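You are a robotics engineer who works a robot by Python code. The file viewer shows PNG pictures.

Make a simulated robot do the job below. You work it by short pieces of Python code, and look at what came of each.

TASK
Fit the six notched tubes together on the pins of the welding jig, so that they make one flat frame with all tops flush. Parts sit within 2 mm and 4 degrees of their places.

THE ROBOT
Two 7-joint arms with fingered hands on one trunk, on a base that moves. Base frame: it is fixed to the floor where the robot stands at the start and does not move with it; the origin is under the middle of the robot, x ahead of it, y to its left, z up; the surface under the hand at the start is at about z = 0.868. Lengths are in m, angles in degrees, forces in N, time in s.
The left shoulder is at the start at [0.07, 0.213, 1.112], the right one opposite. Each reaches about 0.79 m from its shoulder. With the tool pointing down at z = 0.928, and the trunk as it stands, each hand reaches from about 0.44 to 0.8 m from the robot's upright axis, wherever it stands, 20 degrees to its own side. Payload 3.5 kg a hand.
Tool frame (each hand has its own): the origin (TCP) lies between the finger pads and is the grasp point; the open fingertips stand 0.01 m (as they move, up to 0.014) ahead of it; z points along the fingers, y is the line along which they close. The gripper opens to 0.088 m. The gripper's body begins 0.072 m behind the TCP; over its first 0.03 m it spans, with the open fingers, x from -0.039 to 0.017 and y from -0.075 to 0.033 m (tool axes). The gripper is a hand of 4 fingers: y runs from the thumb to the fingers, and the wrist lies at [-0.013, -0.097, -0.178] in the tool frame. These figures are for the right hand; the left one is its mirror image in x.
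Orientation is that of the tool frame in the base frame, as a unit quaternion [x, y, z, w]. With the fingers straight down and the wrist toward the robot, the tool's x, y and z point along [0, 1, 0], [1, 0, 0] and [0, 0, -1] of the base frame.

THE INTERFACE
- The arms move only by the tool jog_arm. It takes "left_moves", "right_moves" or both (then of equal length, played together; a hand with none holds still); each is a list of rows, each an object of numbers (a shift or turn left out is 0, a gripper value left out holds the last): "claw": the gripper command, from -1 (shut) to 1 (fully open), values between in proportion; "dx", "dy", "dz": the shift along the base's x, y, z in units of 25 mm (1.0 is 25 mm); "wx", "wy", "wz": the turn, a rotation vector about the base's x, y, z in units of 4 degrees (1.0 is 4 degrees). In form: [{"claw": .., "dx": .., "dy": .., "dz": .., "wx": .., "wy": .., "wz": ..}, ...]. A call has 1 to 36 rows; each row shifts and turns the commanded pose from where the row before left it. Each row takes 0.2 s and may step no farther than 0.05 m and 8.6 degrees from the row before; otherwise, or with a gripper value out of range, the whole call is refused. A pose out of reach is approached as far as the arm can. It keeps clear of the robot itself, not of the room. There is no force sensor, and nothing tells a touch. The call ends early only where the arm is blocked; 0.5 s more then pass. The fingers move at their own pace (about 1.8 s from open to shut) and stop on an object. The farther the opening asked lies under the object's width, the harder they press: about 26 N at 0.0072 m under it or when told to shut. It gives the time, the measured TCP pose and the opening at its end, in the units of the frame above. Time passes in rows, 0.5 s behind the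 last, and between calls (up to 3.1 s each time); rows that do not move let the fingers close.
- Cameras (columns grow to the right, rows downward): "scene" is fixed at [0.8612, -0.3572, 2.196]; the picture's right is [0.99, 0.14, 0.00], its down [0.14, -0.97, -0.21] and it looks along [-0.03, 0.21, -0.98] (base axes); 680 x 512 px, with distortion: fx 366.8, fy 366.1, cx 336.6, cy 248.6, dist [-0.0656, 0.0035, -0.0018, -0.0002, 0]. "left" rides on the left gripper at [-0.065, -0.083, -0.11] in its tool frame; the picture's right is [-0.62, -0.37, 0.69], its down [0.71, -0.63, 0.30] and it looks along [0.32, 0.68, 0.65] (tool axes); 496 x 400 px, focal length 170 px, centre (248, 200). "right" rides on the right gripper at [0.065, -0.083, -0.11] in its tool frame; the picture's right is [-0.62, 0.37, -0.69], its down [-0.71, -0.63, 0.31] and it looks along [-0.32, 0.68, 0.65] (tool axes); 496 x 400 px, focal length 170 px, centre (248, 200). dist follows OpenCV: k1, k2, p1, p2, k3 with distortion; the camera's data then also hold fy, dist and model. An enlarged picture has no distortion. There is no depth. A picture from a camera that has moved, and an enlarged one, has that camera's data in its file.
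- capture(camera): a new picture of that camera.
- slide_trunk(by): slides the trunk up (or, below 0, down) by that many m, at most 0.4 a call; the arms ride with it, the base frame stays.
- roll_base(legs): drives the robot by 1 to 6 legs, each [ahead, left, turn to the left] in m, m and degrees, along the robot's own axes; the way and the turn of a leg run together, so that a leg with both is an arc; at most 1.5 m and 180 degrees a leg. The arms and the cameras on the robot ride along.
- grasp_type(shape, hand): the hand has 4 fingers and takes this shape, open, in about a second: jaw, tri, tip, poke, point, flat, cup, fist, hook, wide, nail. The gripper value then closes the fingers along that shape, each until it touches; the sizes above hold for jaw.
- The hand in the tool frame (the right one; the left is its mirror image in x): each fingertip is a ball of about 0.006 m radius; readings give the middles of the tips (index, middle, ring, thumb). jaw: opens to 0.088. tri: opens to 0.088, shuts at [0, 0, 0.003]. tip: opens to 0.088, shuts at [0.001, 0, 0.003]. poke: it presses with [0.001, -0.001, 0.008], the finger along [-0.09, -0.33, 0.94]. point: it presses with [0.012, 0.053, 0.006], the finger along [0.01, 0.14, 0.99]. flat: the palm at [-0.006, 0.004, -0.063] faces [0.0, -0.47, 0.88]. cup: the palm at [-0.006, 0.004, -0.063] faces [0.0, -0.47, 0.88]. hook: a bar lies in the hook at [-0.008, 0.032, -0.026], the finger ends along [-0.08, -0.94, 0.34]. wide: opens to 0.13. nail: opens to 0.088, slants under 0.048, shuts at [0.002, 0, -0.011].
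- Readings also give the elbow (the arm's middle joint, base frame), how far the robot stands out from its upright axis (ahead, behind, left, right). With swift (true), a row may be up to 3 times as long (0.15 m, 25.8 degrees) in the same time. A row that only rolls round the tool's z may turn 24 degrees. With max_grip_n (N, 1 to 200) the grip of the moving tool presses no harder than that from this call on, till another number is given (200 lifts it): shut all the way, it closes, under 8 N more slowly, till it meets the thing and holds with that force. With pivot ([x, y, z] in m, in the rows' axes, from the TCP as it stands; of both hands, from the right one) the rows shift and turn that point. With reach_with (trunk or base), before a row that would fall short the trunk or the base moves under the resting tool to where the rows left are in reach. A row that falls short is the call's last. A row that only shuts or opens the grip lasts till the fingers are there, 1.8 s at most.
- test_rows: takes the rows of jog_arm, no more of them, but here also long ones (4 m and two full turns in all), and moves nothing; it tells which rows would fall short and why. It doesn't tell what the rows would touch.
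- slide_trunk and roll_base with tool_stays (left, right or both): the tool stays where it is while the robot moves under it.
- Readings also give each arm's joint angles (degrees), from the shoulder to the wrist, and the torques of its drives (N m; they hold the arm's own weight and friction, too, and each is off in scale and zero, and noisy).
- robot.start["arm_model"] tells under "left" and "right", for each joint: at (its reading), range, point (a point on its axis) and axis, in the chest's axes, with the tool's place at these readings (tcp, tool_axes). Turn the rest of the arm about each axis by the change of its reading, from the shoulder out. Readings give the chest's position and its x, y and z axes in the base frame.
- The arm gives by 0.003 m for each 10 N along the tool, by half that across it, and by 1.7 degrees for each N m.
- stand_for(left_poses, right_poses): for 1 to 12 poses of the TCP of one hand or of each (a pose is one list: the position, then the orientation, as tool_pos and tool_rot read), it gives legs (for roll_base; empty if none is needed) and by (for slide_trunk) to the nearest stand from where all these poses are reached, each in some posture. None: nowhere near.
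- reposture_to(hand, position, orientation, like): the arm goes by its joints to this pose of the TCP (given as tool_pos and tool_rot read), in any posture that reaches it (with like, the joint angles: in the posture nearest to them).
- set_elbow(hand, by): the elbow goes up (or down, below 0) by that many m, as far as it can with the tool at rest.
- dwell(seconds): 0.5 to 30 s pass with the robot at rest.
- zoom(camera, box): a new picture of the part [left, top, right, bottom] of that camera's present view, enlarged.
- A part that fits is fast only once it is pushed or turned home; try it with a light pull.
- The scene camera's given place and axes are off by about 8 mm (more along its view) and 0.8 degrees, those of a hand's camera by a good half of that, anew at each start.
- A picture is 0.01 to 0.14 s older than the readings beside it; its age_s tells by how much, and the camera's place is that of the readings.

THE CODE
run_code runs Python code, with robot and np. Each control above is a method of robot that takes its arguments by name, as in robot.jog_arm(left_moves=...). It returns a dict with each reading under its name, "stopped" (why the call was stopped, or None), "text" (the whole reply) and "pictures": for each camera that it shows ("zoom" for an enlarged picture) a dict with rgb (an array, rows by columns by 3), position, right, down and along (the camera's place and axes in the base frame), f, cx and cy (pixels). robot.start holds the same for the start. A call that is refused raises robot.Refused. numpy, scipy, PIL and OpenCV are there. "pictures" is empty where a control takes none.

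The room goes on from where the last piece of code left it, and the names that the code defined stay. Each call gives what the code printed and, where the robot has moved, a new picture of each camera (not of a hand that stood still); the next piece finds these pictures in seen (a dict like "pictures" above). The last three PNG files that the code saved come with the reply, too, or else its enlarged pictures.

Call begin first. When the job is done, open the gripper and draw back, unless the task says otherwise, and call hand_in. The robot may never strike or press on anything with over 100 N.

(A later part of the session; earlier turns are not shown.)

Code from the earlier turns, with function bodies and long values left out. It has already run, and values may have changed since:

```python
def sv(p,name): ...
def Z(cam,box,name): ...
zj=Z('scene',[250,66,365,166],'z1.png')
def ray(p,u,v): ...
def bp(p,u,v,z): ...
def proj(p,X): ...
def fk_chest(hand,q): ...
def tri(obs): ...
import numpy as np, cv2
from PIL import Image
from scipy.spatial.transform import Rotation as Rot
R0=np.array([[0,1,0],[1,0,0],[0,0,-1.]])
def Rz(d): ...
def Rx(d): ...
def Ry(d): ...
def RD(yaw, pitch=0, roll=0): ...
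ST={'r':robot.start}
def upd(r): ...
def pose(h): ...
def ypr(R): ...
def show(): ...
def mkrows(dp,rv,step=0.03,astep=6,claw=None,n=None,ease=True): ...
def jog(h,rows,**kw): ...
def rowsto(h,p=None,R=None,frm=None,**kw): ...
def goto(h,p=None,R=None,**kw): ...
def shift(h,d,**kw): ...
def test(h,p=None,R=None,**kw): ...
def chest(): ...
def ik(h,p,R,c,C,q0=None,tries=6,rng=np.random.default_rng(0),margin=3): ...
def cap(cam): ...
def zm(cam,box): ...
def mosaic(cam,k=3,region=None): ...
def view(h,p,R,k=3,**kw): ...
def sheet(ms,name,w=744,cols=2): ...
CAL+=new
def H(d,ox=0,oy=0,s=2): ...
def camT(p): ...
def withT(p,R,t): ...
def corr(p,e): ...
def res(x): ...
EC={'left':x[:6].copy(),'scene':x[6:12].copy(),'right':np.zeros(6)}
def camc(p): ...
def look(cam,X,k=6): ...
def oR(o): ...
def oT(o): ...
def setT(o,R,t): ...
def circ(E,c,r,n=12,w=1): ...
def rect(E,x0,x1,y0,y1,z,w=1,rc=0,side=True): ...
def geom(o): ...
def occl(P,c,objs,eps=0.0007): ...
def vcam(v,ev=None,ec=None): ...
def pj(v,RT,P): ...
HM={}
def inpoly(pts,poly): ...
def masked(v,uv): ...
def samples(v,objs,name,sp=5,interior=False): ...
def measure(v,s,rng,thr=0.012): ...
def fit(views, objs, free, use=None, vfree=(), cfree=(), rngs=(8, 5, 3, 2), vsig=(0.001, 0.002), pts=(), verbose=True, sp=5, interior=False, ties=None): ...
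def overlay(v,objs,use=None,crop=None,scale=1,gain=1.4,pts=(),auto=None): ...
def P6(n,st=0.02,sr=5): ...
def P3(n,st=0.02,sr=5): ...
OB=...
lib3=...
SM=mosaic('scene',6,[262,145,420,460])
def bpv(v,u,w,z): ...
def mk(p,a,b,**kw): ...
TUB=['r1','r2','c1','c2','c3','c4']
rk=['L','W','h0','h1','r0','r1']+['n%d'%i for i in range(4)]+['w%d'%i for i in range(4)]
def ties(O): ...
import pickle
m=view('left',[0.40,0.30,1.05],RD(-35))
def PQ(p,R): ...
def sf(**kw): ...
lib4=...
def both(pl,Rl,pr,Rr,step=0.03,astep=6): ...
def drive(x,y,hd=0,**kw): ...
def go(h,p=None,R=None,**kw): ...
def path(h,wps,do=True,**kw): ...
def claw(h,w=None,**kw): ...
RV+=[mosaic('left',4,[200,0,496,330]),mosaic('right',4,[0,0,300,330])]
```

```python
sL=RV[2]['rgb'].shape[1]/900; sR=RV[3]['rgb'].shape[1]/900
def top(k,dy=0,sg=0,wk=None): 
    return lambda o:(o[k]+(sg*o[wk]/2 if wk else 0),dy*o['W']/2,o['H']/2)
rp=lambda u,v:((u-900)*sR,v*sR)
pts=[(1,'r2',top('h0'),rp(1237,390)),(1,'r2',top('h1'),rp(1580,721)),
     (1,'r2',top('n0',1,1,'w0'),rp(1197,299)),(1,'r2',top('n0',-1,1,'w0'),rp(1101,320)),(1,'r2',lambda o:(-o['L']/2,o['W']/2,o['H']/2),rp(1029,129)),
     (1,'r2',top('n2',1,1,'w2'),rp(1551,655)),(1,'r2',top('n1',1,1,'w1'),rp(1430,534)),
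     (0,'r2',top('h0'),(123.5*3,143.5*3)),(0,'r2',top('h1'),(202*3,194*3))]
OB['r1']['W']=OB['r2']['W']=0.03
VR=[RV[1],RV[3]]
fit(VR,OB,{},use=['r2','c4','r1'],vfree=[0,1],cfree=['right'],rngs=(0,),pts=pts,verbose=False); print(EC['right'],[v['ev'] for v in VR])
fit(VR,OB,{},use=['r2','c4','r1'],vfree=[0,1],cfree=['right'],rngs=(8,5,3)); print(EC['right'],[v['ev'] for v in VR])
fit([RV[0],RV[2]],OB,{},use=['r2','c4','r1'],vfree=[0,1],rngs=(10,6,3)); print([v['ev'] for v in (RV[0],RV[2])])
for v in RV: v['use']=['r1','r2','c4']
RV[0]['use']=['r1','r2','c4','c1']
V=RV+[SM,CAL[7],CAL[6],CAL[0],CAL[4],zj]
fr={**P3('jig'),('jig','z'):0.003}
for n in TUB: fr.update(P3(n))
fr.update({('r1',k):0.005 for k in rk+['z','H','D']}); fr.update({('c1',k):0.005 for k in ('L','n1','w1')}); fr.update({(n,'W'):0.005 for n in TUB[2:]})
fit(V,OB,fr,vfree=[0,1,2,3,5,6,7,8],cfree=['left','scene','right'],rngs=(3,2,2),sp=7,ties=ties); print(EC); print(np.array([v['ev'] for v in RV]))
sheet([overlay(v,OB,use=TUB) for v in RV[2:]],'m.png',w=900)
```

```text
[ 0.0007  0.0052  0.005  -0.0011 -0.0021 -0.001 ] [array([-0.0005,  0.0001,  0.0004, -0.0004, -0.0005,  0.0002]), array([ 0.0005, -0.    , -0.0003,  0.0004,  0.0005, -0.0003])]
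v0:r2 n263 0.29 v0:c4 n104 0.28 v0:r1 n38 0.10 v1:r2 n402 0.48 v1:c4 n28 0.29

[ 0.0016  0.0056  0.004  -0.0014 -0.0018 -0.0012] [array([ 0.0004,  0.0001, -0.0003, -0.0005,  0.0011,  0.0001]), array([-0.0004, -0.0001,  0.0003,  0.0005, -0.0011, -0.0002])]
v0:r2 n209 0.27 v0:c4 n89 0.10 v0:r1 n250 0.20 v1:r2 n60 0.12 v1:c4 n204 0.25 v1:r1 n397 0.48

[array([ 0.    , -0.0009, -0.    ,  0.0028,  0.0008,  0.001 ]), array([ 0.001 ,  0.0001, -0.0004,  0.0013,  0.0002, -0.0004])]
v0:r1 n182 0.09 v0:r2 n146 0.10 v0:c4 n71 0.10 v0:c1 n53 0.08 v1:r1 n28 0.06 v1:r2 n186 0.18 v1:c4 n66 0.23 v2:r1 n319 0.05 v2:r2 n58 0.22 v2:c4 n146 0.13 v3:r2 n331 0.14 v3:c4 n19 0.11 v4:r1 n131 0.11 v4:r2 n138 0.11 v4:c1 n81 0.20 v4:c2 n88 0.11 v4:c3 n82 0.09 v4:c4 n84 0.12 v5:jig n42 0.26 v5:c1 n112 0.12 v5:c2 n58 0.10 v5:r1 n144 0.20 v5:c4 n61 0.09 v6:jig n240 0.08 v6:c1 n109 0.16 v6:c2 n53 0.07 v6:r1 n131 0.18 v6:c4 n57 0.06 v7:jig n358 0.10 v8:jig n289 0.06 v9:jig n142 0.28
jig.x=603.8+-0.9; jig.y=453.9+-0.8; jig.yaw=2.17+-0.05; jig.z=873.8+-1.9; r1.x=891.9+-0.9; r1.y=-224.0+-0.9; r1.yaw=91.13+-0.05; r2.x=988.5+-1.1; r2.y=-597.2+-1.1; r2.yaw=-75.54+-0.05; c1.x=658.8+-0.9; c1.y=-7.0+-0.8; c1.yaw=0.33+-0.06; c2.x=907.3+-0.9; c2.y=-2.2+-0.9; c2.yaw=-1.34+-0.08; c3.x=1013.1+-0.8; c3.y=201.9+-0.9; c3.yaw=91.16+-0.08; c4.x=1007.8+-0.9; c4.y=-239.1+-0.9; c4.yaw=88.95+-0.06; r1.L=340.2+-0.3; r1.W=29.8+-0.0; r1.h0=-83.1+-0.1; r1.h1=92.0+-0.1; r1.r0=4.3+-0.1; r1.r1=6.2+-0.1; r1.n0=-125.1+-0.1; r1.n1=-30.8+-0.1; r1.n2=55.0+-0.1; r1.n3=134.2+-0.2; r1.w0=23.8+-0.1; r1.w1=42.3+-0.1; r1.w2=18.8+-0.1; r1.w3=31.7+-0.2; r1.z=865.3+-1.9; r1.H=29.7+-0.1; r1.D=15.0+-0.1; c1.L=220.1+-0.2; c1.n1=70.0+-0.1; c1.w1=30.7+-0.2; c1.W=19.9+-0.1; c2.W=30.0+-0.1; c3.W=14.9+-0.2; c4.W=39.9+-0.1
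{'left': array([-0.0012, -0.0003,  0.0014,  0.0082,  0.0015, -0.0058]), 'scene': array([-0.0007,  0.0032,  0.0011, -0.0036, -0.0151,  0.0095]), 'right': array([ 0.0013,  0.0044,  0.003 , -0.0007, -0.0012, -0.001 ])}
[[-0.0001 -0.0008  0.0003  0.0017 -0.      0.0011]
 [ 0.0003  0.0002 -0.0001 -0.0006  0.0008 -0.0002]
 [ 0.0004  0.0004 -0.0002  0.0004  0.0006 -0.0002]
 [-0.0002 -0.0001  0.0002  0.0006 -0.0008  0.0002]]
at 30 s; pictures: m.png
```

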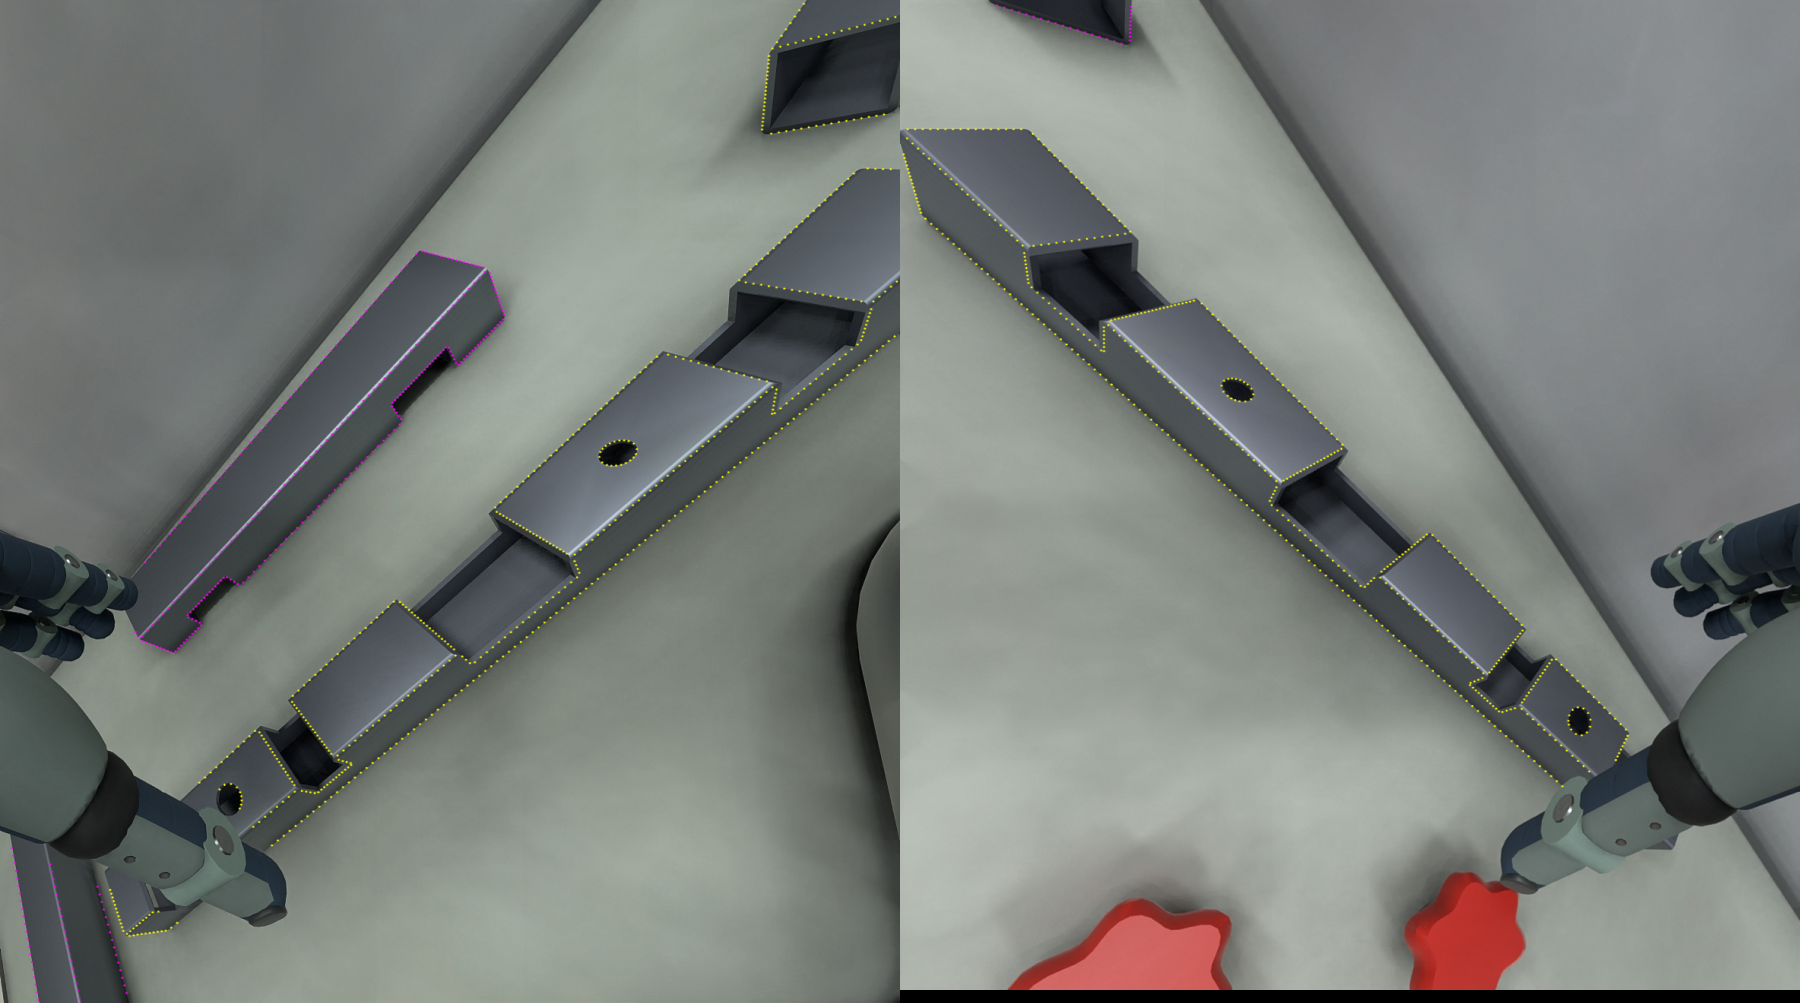

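```python
def W_(n,loc): R,t=oT(OB[n]); return R@np.array(loc,float)+t
a=[look('left',W_('r1',[OB['r1']['n%d'%i],0,0.008]),6) for i in (0,1,2)]+[look('left',W_('c4',[-0.07,0.02,-0.007]),6)]
for v in a: v['ev']=RV[2]['ev']
sheet([np.clip(v['rgb']*1.8,0,255).astype(np.uint8) for v in a],'z1.png',w=900)
sheet([overlay(v,OB,use=TUB,scale=1.8,gain=1.8) for v in a],'z2.png',w=900)
```

```text
at 30 s; pictures: z1.png, z2.png
```

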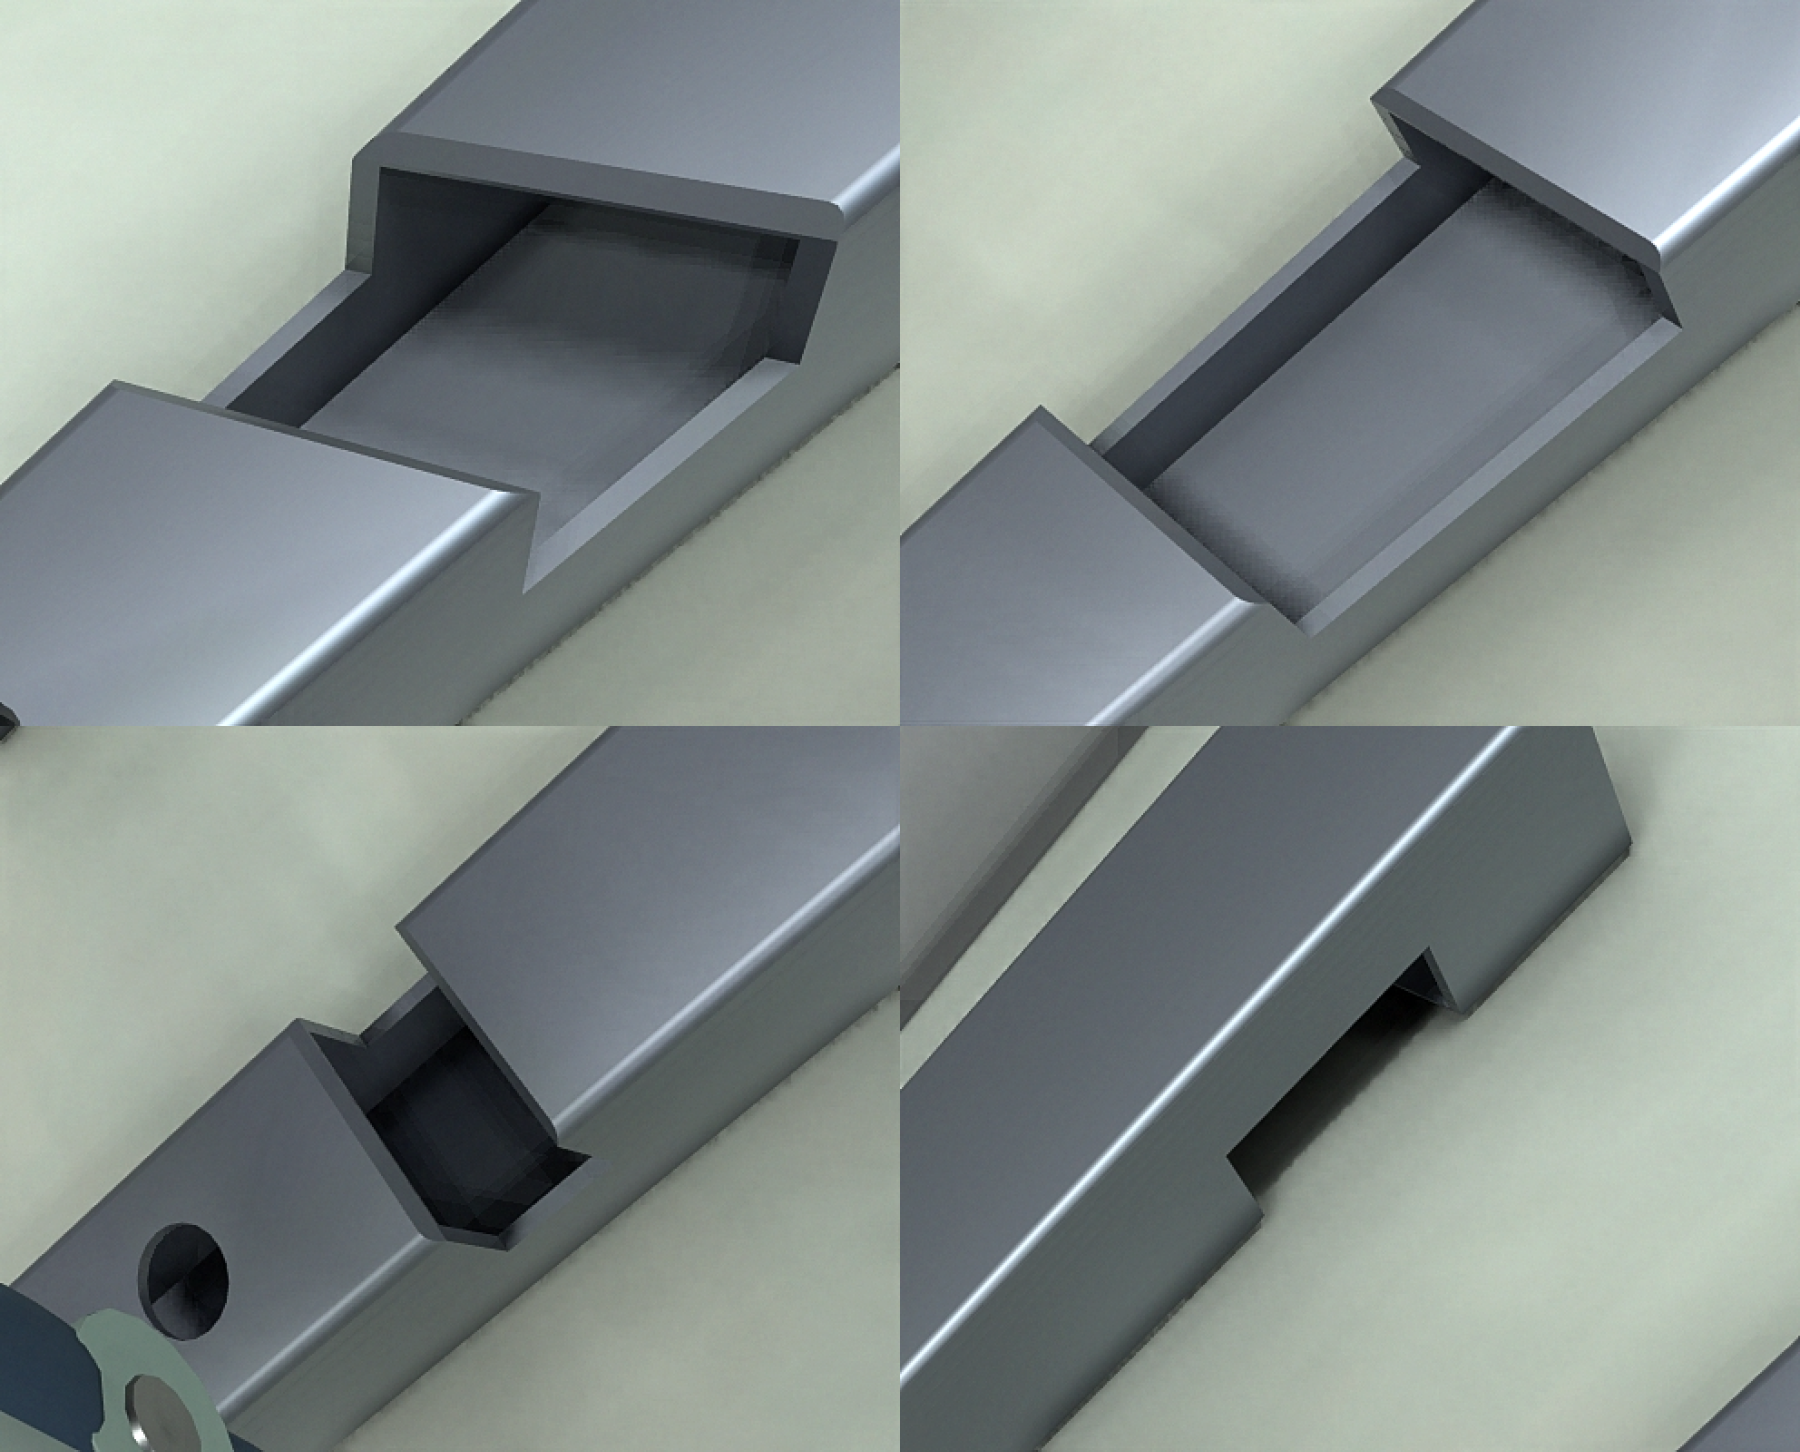

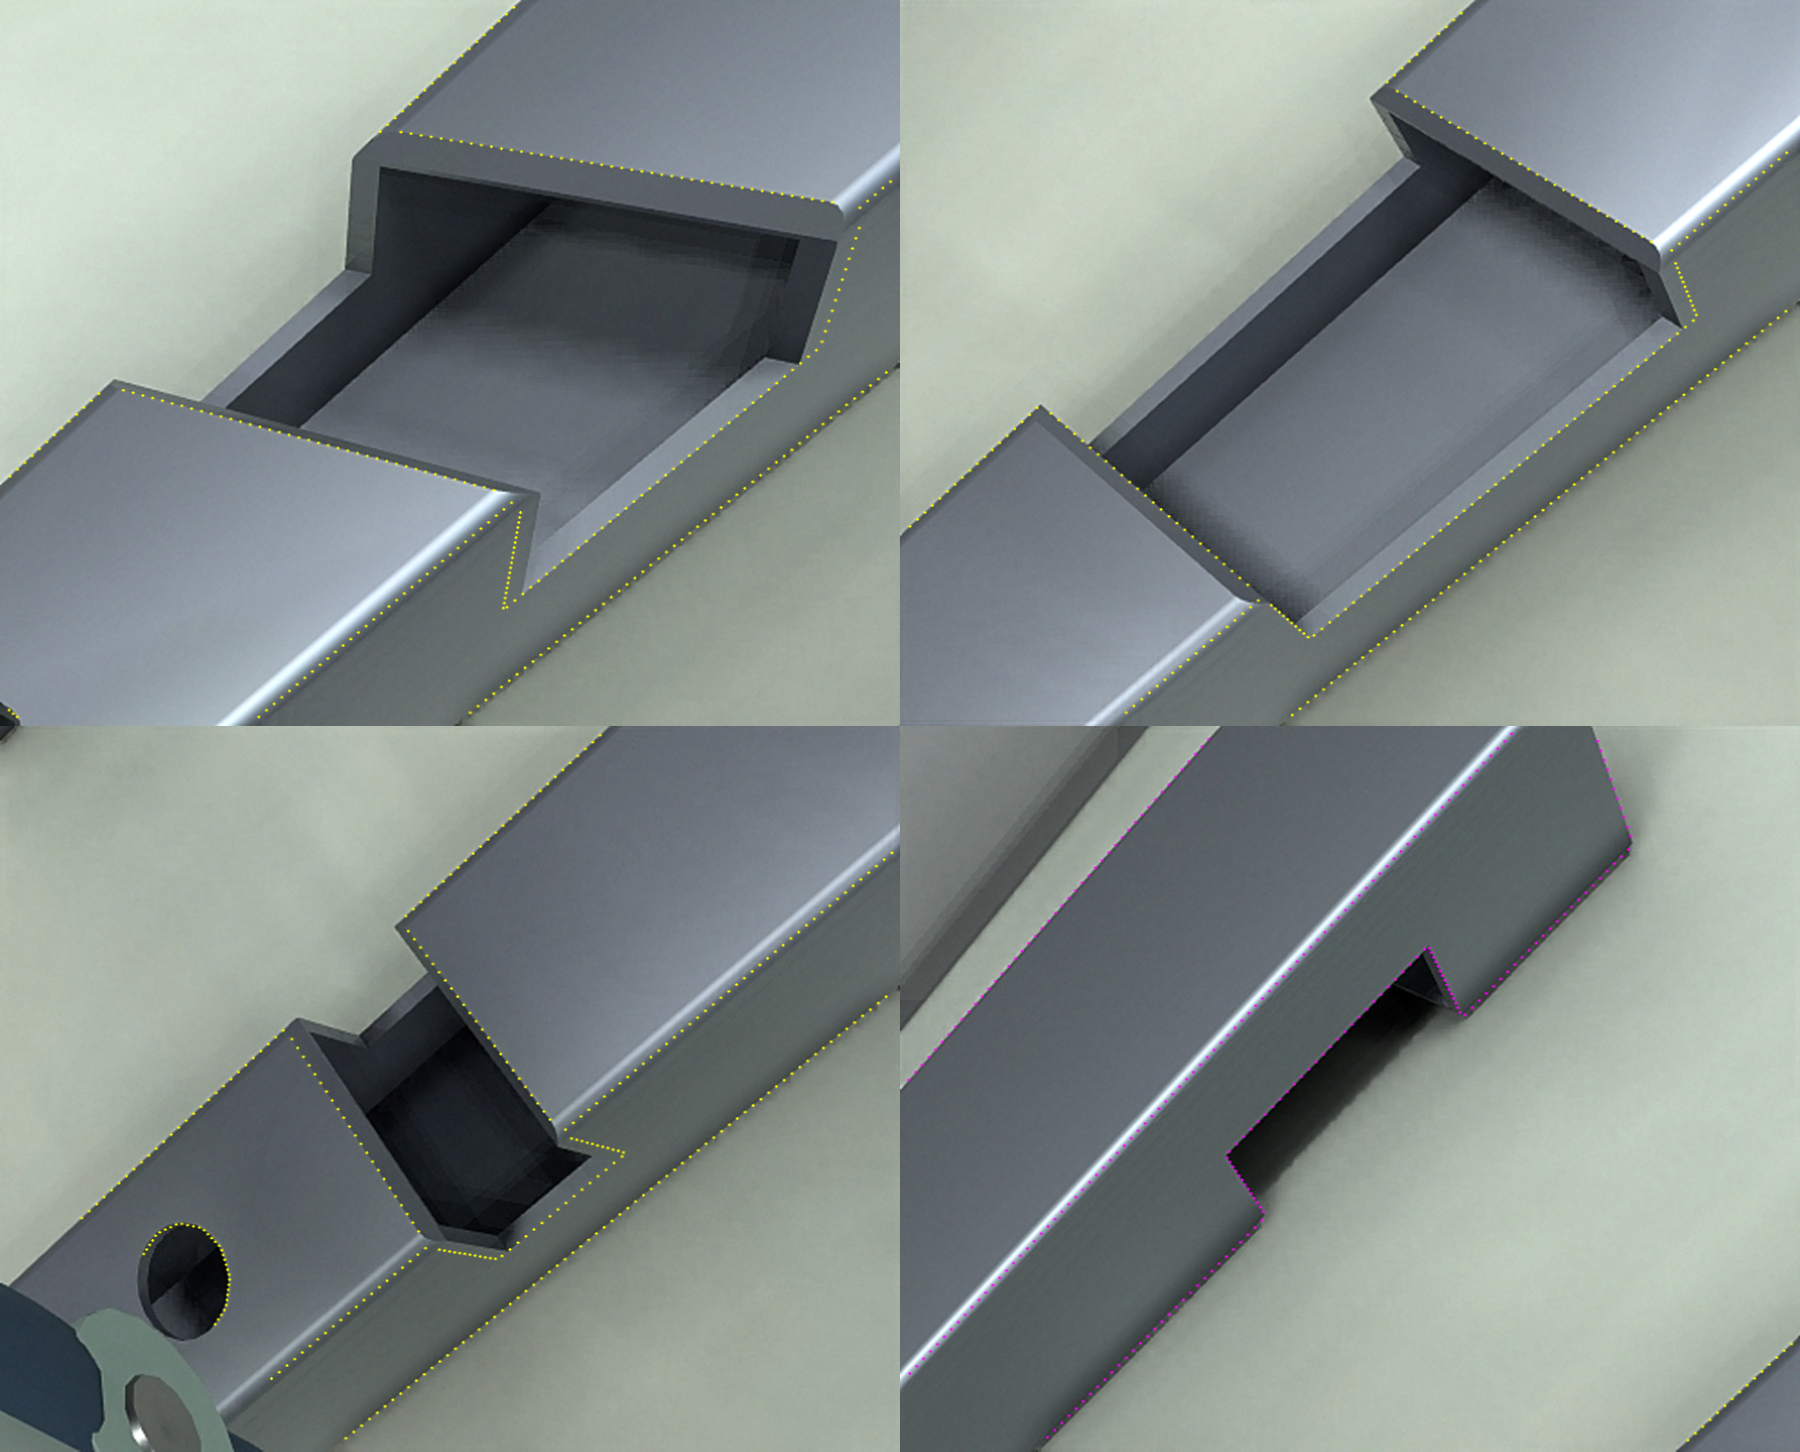

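```python
lib3=lib3.replace("""        xs=[-L]+[a for n in N for a in n]+[L]; zn=s*(Hh-D)""","""        xs=[-L]+[a for n in N for a in n]+[L]; zn=s*(Hh-D); ch=o.get('ch',0)""")
lib3=lib3.replace("""            for xx in (a,b): E.append((xx,-W+rc,s*Hh,xx,W-rc,s*Hh,0,0,s,0,0,s,0,1))""","""            for xx in (a-ch,b+ch): E.append((xx,-W+rc,s*Hh,xx,W-rc,s*Hh,0,0,s,0,0,s,0,1))
            if 'ch' in o:
                for xx,sx in ((a,1),(b,-1)): E.append((xx,-W+rc,s*(Hh-ch),xx,W-rc,s*(Hh-ch),sx*.707,0,s*.707,sx*.707,0,s*.707,0,1))""")
open('lib3.py','w').write(lib3); _hm=HM; exec(lib3); HM.update(_hm)
for n in ('r1','r2'): OB[n].update(ch=0.0015,w0=0.0208,w1=0.0408,w2=0.0158,w3=0.0308,n0=-0.1251,n1=-0.030,n2=0.055,n3=0.135,W=0.03,L=0.34)
for n in TUB: OB[n]['H']=0.03
rk2=['h0','h1','r0','r1','ch','rc']+['n%d'%i for i in range(4)]+['w%d'%i for i in range(4)]
for n in TUB: OB[n]['rc']=0.0015
def ties(O):
    for n in TUB:
        for k in ('z','H','D','rc'): O[n][k]=O['r1'][k]
    for k in rk2: O['r2'][k]=O['r1'][k]
    for n in ('c1','c2','c3','c4'):
        for k in ('L','n1','w1'): O[n][k]=O['c1'][k]
        O[n]['n0']=-O['c1']['n1']; O[n]['w0']=O['c1']['w1']
for n,w in zip(TUB[2:],(0.02,0.03,0.015,0.04)): OB[n].update(W=w,L=0.22,n1=0.07)
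fr={**P3('jig'),('jig','z'):0.003}
for n in TUB: fr.update(P3(n))
fr.update({('r1',k):0.003 for k in rk2+['z','D']}); fr[('c1','w1')]=0.003
for v in a: v['use']=['r1','c4']
V=RV+[SM,CAL[7],CAL[6],CAL[0],CAL[4],zj]+a
fit(V,OB,fr,vfree=[0,1,[2,10,11,12,13],3,5,6,7,8],cfree=['left','scene','right'],rngs=(3,2,1.5),sp=7,ties=ties); print(EC)
sheet([overlay(v,OB,use=TUB,scale=1.3,gain=1.8) for v in a],'z2.png',w=640)
```

```text
v0:r1 n218 0.27 v0:r2 n170 0.33 v0:c4 n71 0.22 v0:c1 n55 0.24 v1:r1 n28 0.18 v1:r2 n219 0.30 v1:c4 n68 0.31 v2:r1 n441 0.20 v2:r2 n54 0.13 v2:c4 n146 0.35 v3:r2 n438 0.21 v3:c4 n20 0.33 v4:r1 n180 0.11 v4:r2 n191 0.11 v4:c1 n78 0.09 v4:c2 n88 0.08 v4:c3 n80 0.17 v4:c4 n84 0.21 v5:jig n42 0.25 v5:c1 n109 0.38 v5:c2 n58 0.17 v5:r1 n152 0.30 v5:c4 n63 0.25 v6:jig n221 0.07 v6:c1 n112 0.26 v6:c2 n52 0.21 v6:r1 n145 0.25 v6:c4 n57 0.23 v7:jig n356 0.10 v8:jig n282 0.06 v9:jig n142 0.24 v10:r1 n118 0.16 v11:r1 n153 0.14 v12:r1 n150 0.34 v12:c4 n1 1.09 v13:c4 n91 0.32
jig.x=603.4+-0.8; jig.y=454.1+-0.8; jig.yaw=2.18+-0.05; jig.z=874.3+-1.7; r1.x=892.1+-0.9; r1.y=-224.6+-0.8; r1.yaw=91.13+-0.05; r2.x=988.8+-1.1; r2.y=-597.8+-0.9; r2.yaw=-75.50+-0.05; c1.x=658.6+-0.9; c1.y=-7.1+-0.8; c1.yaw=0.34+-0.07; c2.x=907.3+-0.9; c2.y=-2.3+-0.8; c2.yaw=-1.33+-0.08; c3.x=1013.2+-0.8; c3.y=202.0+-0.9; c3.yaw=91.19+-0.09; c4.x=1008.0+-0.9; c4.y=-239.4+-0.9; c4.yaw=88.90+-0.06; r1.h0=-82.9+-0.1; r1.h1=92.5+-0.1; r1.r0=4.3+-0.0; r1.r1=6.3+-0.1; r1.ch=1.5+-0.0; r1.rc=1.8+-3.0; r1.n0=-125.0+-0.1; r1.n1=-29.7+-0.1; r1.n2=55.4+-0.1; r1.n3=135.5+-0.1; r1.w0=20.8+-0.0; r1.w1=40.8+-0.0; r1.w2=15.7+-0.0; r1.w3=30.7+-0.1; r1.z=865.5+-1.7; r1.D=15.2+-0.0; c1.w1=30.8+-0.1
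{'left': array([-0.0015, -0.0002,  0.0008,  0.0081,  0.0016, -0.006 ]), 'scene': array([ 0.0016,  0.0023, -0.0009, -0.0044, -0.0167,  0.0095]), 'right': array([ 0.0025,  0.0048,  0.0027, -0.0007, -0.0015, -0.0019])}
at 30 s; pictures: z2.png
```

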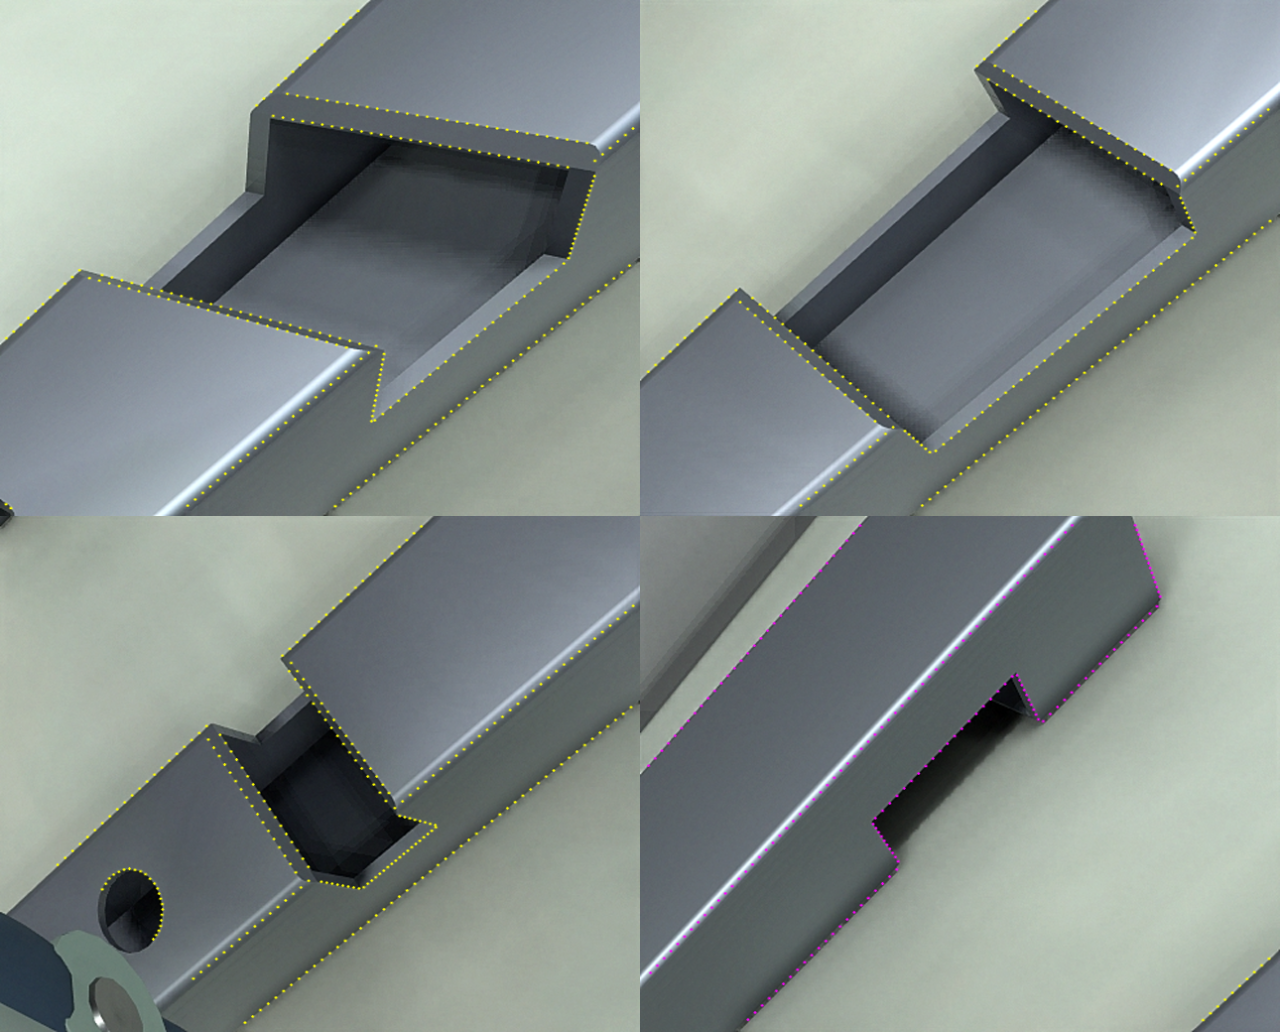

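```python
for n in ('r1','r2'): OB[n].update(ch=0.0015,w0=0.0208,w1=0.0408,w2=0.0158,w3=0.0308,n0=-0.125,n1=-0.030,n2=0.055,n3=0.135,r0=0.0043,r1=0.0063)
for n in TUB: OB[n]['D']=0.0151
OB['c1']['w1']=0.0308
for rc in (0.002,0.0025,0.003):
    OB['r1']['rc']=rc; ties(OB)
    fit([RV[2],RV[3]]+a,OB,{('r1','h0'):0.003,('r1','h1'):0.003,**P3('c4')},vfree=[[0,2,3,4,5],1],rngs=(2,1.5),sp=7,ties=ties)
```

```text
v0:r1 n430 0.09 v0:r2 n53 0.12 v0:c4 n139 0.07 v1:r2 n429 0.12 v1:c4 n19 0.08 v2:r1 n110 0.14 v3:r1 n149 0.10 v4:r1 n148 0.17 v5:r1 n5 0.13 v5:c4 n81 0.08
r1.h0=-83.0+-0.1; r1.h1=92.0+-0.1; c4.x=1008.1+-0.1; c4.y=-239.6+-0.0; c4.yaw=88.96+-0.04
v0:r1 n420 0.20 v0:r2 n51 0.11 v0:c4 n135 0.44 v1:r2 n418 0.22 v1:c4 n31 0.11 v2:r1 n126 0.06 v3:r1 n145 0.17 v4:r1 n146 0.24 v5:r1 n5 0.82 v5:c4 n88 0.67
r1.h0=-83.0+-0.1; r1.h1=92.0+-0.1; c4.x=1008.1+-0.1; c4.y=-239.7+-0.0; c4.yaw=88.94+-0.05
v0:r1 n408 0.17 v0:r2 n61 0.18 v0:c4 n138 0.92 v1:r2 n404 0.21 v1:c4 n30 0.08 v2:r1 n108 0.07 v3:r1 n137 0.13 v4:r1 n142 0.19 v5:c4 n89 0.35
r1.h0=-83.0+-0.1; r1.h1=92.0+-0.1; c4.x=1008.0+-0.1; c4.y=-239.6+-0.0; c4.yaw=88.99+-0.05
at 30 s; pictures: none, as the robot has not moved
```

```python
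OB['r1']['rc']=0.002; OB['r1']['h0']=-0.083; OB['r1']['h1']=0.092; ties(OB)
pickle.dump(dict(OB=OB,EC=EC),open('state0.pkl','wb'))
claw('left',0.056)
g=W_('r1',[0.001,0,0]); print(g)
go('left',[g[0],g[1],0.92],RD(OB['r1']['yaw']-90),step=0.02)
go('left',[g[0],g[1],0.870],RD(OB['r1']['yaw']-90),step=0.012); show()
v=mosaic('left',3,[180,30,496,380])
fit([v],OB,{},use=['r1','c4'],vfree=[0],rngs=(10,6,3,2)); print(v['ev'])
Image.fromarray(overlay(v,OB,use=TUB)).save('m.png')
```

```text
left width 0.0561 [[-0.0048, 0.0342, 0.0037], [0.0083, 0.0336, 0.0029], [0.0236, 0.0355, 0.0001], [0.0002, -0.0353, 0.003]]
[ 0.8921 -0.2236  0.8655]
left [ 0.8912 -0.2243  0.8714] ypr [1.46 0.16 0.16] w 0.0562 q [130. -10. -12.  99. -12.   5.  10.] elb [ 0.61 -0.26  1.28]
right [ 0.9752 -0.6612  0.9592] ypr [14.63 -0.02  0.16] w 0.0878 q [124.  -3. -26.  65. -37. -17.   5.] elb [ 0.63 -0.64  1.25]
base [0.2953, -0.4249, 0.2] chest [0.3031, -0.4277, 1.1112] trunk [-0.675, 0.165] t 34.7 stopped None
v0:r1 n415 0.08 v0:c4 n121 0.09

[ 0.0004 -0.0013  0.0007  0.0017 -0.0008  0.0014]
at 35 s; pictures: scene, left, m.png
```

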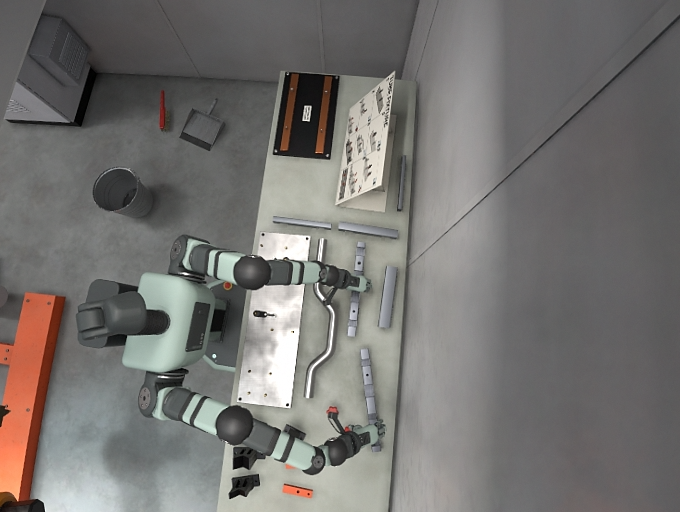

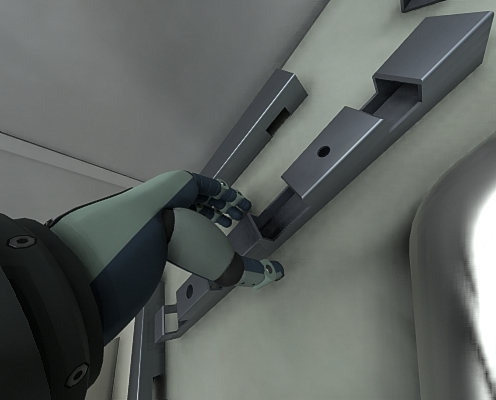

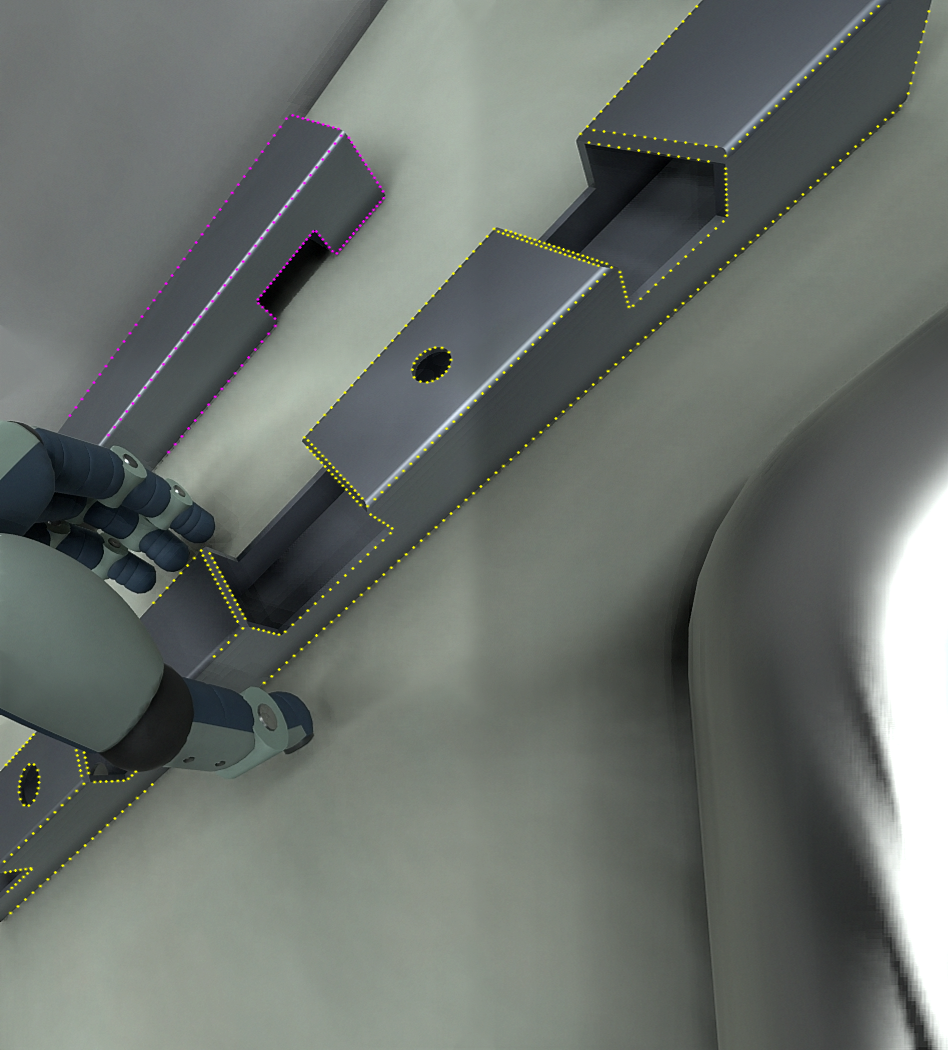

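```python
for h,vs in (('left',CAL+[RV[0],RV[2],v]),('right',[RV[1],RV[3]])):
    ms=[]
    for w in vs:
        p,R=w['tool']; Rc,tc=camT(w); ms.append((R.T@Rc,R.T@(tc-p)))
    print(h,np.array([m_[1] for m_ in ms]).mean(0),np.array([m_[1] for m_ in ms]).std(0))
    globals().setdefault('MNT',{})[h]=(Rot.from_matrix([m_[0] for m_ in ms]).mean().as_matrix(),np.array([m_[1] for m_ in ms]).mean(0))
lib5=r'''
def vtool(v):
    Rc,tc=vcam(v); Rm,tm=MNT[v['cam']]; e=EC[v['cam']]; tm=tm+Rm@e[:3]; Rm=Rm@Rot.from_rotvec(e[3:]).as_matrix()
    R=Rc@Rm.T; return tc-R@tm,R
def rel(v,n):
    p,R=vtool(v); Ro,to=oT(OB[n]); return R.T@Ro,R.T@(to-p)
def showrel(v,n):
    Rr,tr=rel(v,n); print(n,'in tool mm',(tr*1e3).round(1),'ZYX',Rot.from_matrix(R0@Rr).as_euler('ZYX',degrees=True).round(2)); return Rr,tr
GR={}
def carry(h,n,v=None):
    p,R=pose(h) if v is None else vtool(v); Rr,tr=GR[n]; setT(OB[n],R@Rr,p+R@tr)
def inhand(h,n,region=None,k=3,rngs=(10,6,3,2)):
    v=mosaic(h,k,region or ([160,0,496,400] if h=='left' else [0,0,336,400])); carry(h,n,v); v['use']=[n]
    fit([v],OB,P6(n,0.005,3),rngs=rngs); GR[n]=showrel(v,n); return v
'''
open('lib5.py','w').write(lib5); exec(lib5)
print(vtool(v)[0]); GR['r1']=showrel(v,'r1')
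```

```text
left [-0.0651 -0.0824 -0.1084] [0.0005 0.0009 0.0006]
right [ 0.0665 -0.0811 -0.1101] [0.0002 0.0006 0.0004]
[ 0.8922 -0.2248  0.8712]
r1 in tool mm [ 0.2 -0.1  5.6] ZYX [89.75  0.09 -0.2 ]
at 35 s; pictures: none, as the robot has not moved
```

```python
claw('left')
shift('left',[0,0,0.02],step=0.006); show(); print(ST['r']['left_fingertips'])
v=inhand('left','r1')
Image.fromarray(overlay(v,OB,use=['r1'])).save('m.png')
```

```text
left width 0.0207 [[-0.0044, 0.0172, 0.0044], [0.0101, 0.0167, 0.0034], [0.0236, 0.0174, 0.0002], [0.0004, -0.0208, 0.0025]]
left [ 0.8918 -0.2227  0.8898] ypr [ 1.46  0.09 -0.4 ] w 0.0196 q [133. -10. -12.  99. -12.   3.  10.] elb [ 0.6  -0.26  1.29]
right [ 0.975  -0.6606  0.959 ] ypr [14.63  0.16  0.02] w 0.0878 q [124.  -3. -26.  65. -37. -17.   5.] elb [ 0.63 -0.64  1.26]
base [0.2953, -0.4249, 0.2] chest [0.3034, -0.4268, 1.1112] trunk [-0.675, 0.165] t 38.2 stopped None
[[-0.0055, 0.0154, 0.0025], [0.0101, 0.0152, 0.0024], [0.0232, 0.0162, 0.0002], [-0.0018, -0.0199, 0.0016]]
v0:r1 n508 0.09
r1.x=890.4+-0.0; r1.y=-223.4+-0.0; r1.z=885.1+-0.0; r1.yaw=93.74+-0.01; r1.pit=-1.26+-0.02; r1.rol=-0.25+-0.11
r1 in tool mm [-0.  -1.3  6. ] ZYX [92.44 -1.56 -0.38]
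at 38 s; pictures: scene, left, m.png
```

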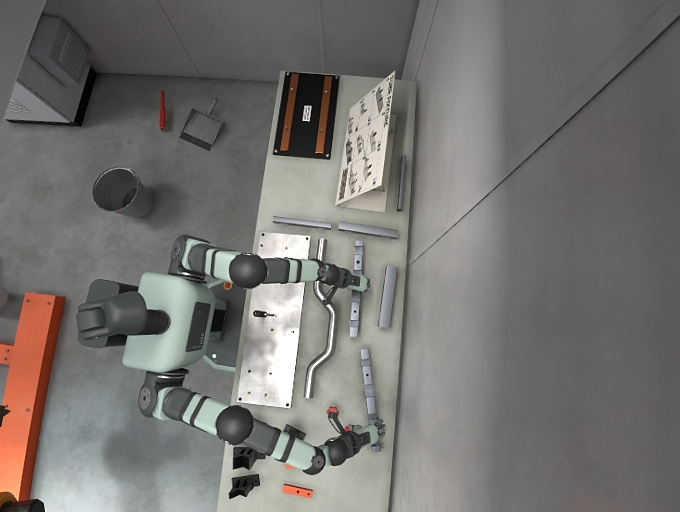

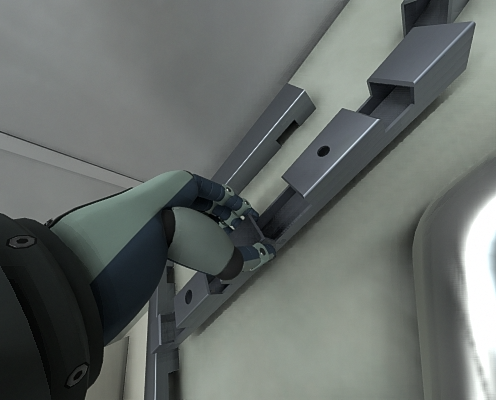

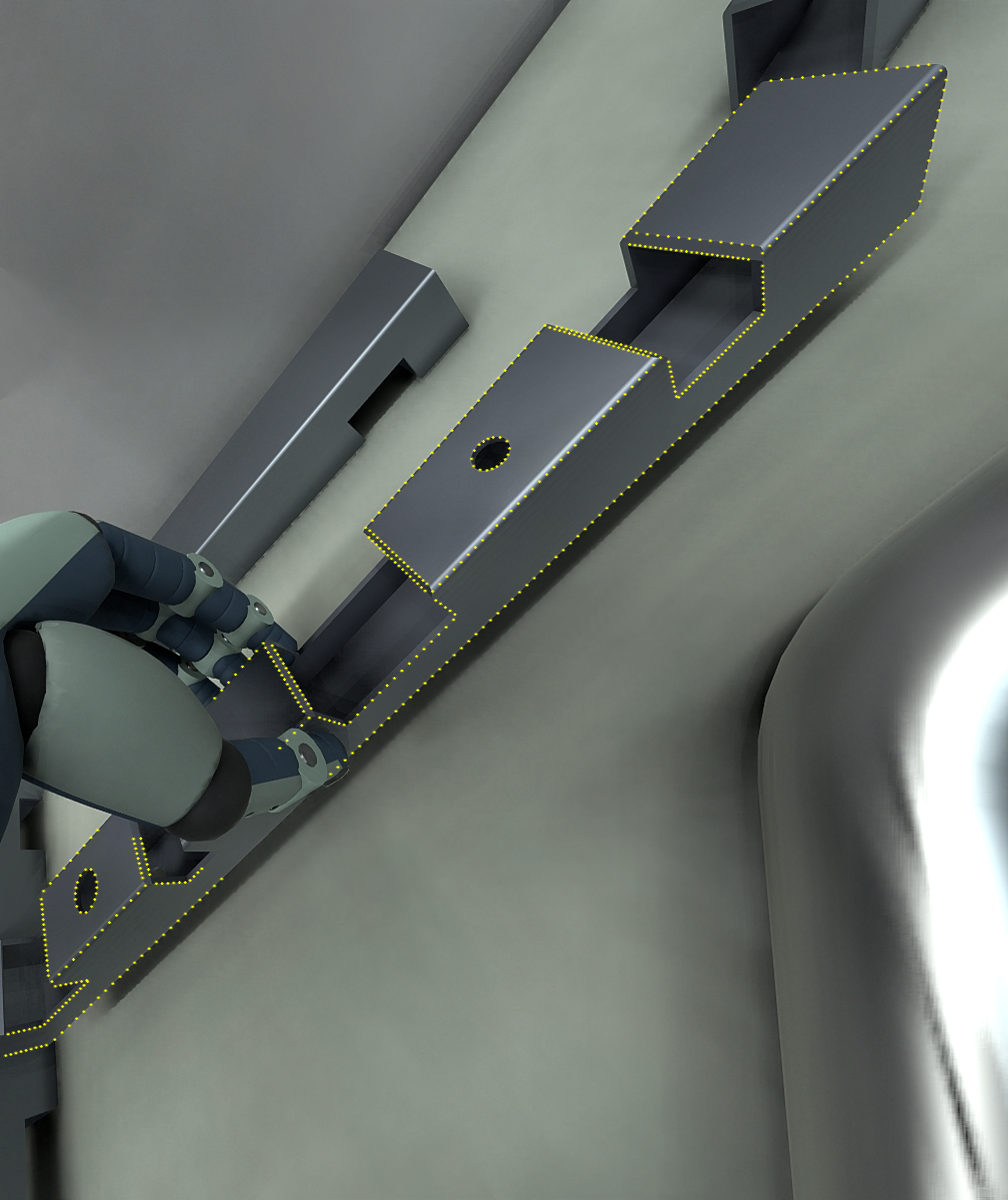

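```python
go('left',[0.87,-0.223,1.0],RD(0),step=0.015)
go('left',[0.82,-0.2,1.09],RD(0),step=0.015)
v=inhand('left','r1')
claw('right',0.056)
g=W_('r2',[0.001,0,0]); print(g); yw=OB['r2']['yaw']+90
go('right',[g[0],g[1],0.92],RD(yw),step=0.02)
go('right',[g[0],g[1],0.871],RD(yw),step=0.012); show()
v=mosaic('right',3,[0,30,316,380])
fit([v],OB,{},use=['r2'],vfree=[0],rngs=(10,6,3,2)); print(v['ev']); GR['r2']=showrel(v,'r2')
Image.fromarray(overlay(v,OB,use=['r2'])).save('m.png')
```

```text
v0:r1 n150 0.63
r1.x=817.0+-0.1; r1.y=-199.7+-0.1; r1.z=1083.9+-0.1; r1.yaw=92.39+-0.04; r1.pit=-1.85+-0.06; r1.rol=1.45+-0.35
r1 in tool mm [-0.2 -1.9  5.2] ZYX [92.55 -1.61  1.29]
right width 0.0557 [[0.0046, 0.0334, 0.0038], [-0.009, 0.0342, 0.0024], [-0.0234, 0.0349, -0.0001], [0.0001, -0.0337, 0.0032]]
[ 0.9891 -0.5987  0.8655]
left [ 0.8201 -0.2003  1.0892] ypr [0.   0.   0.32] w 0.0 q [167. -10. -17. 110. -21. -21.   4.] elb [ 0.46 -0.26  1.39]
right [ 0.9901 -0.5981  0.8718] ypr [14.22  0.02 -0.16] w 0.0569 q [112.  -9. -22.  60. -28. -11.   9.] elb [ 0.65 -0.61  1.2 ]
base [0.2953, -0.4249, 0.2] chest [0.302, -0.4277, 1.1126] trunk [-0.675, 0.165] t 47.1 stopped None
v0:r2 n408 0.14

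[-0.0015 -0.0003  0.0006 -0.0004 -0.0002  0.0009]
r2 in tool mm [ 1.8 -0.7  5.5] ZYX [-89.7    0.29  -0.09]
at 47 s; pictures: scene, right, left, m.png
```

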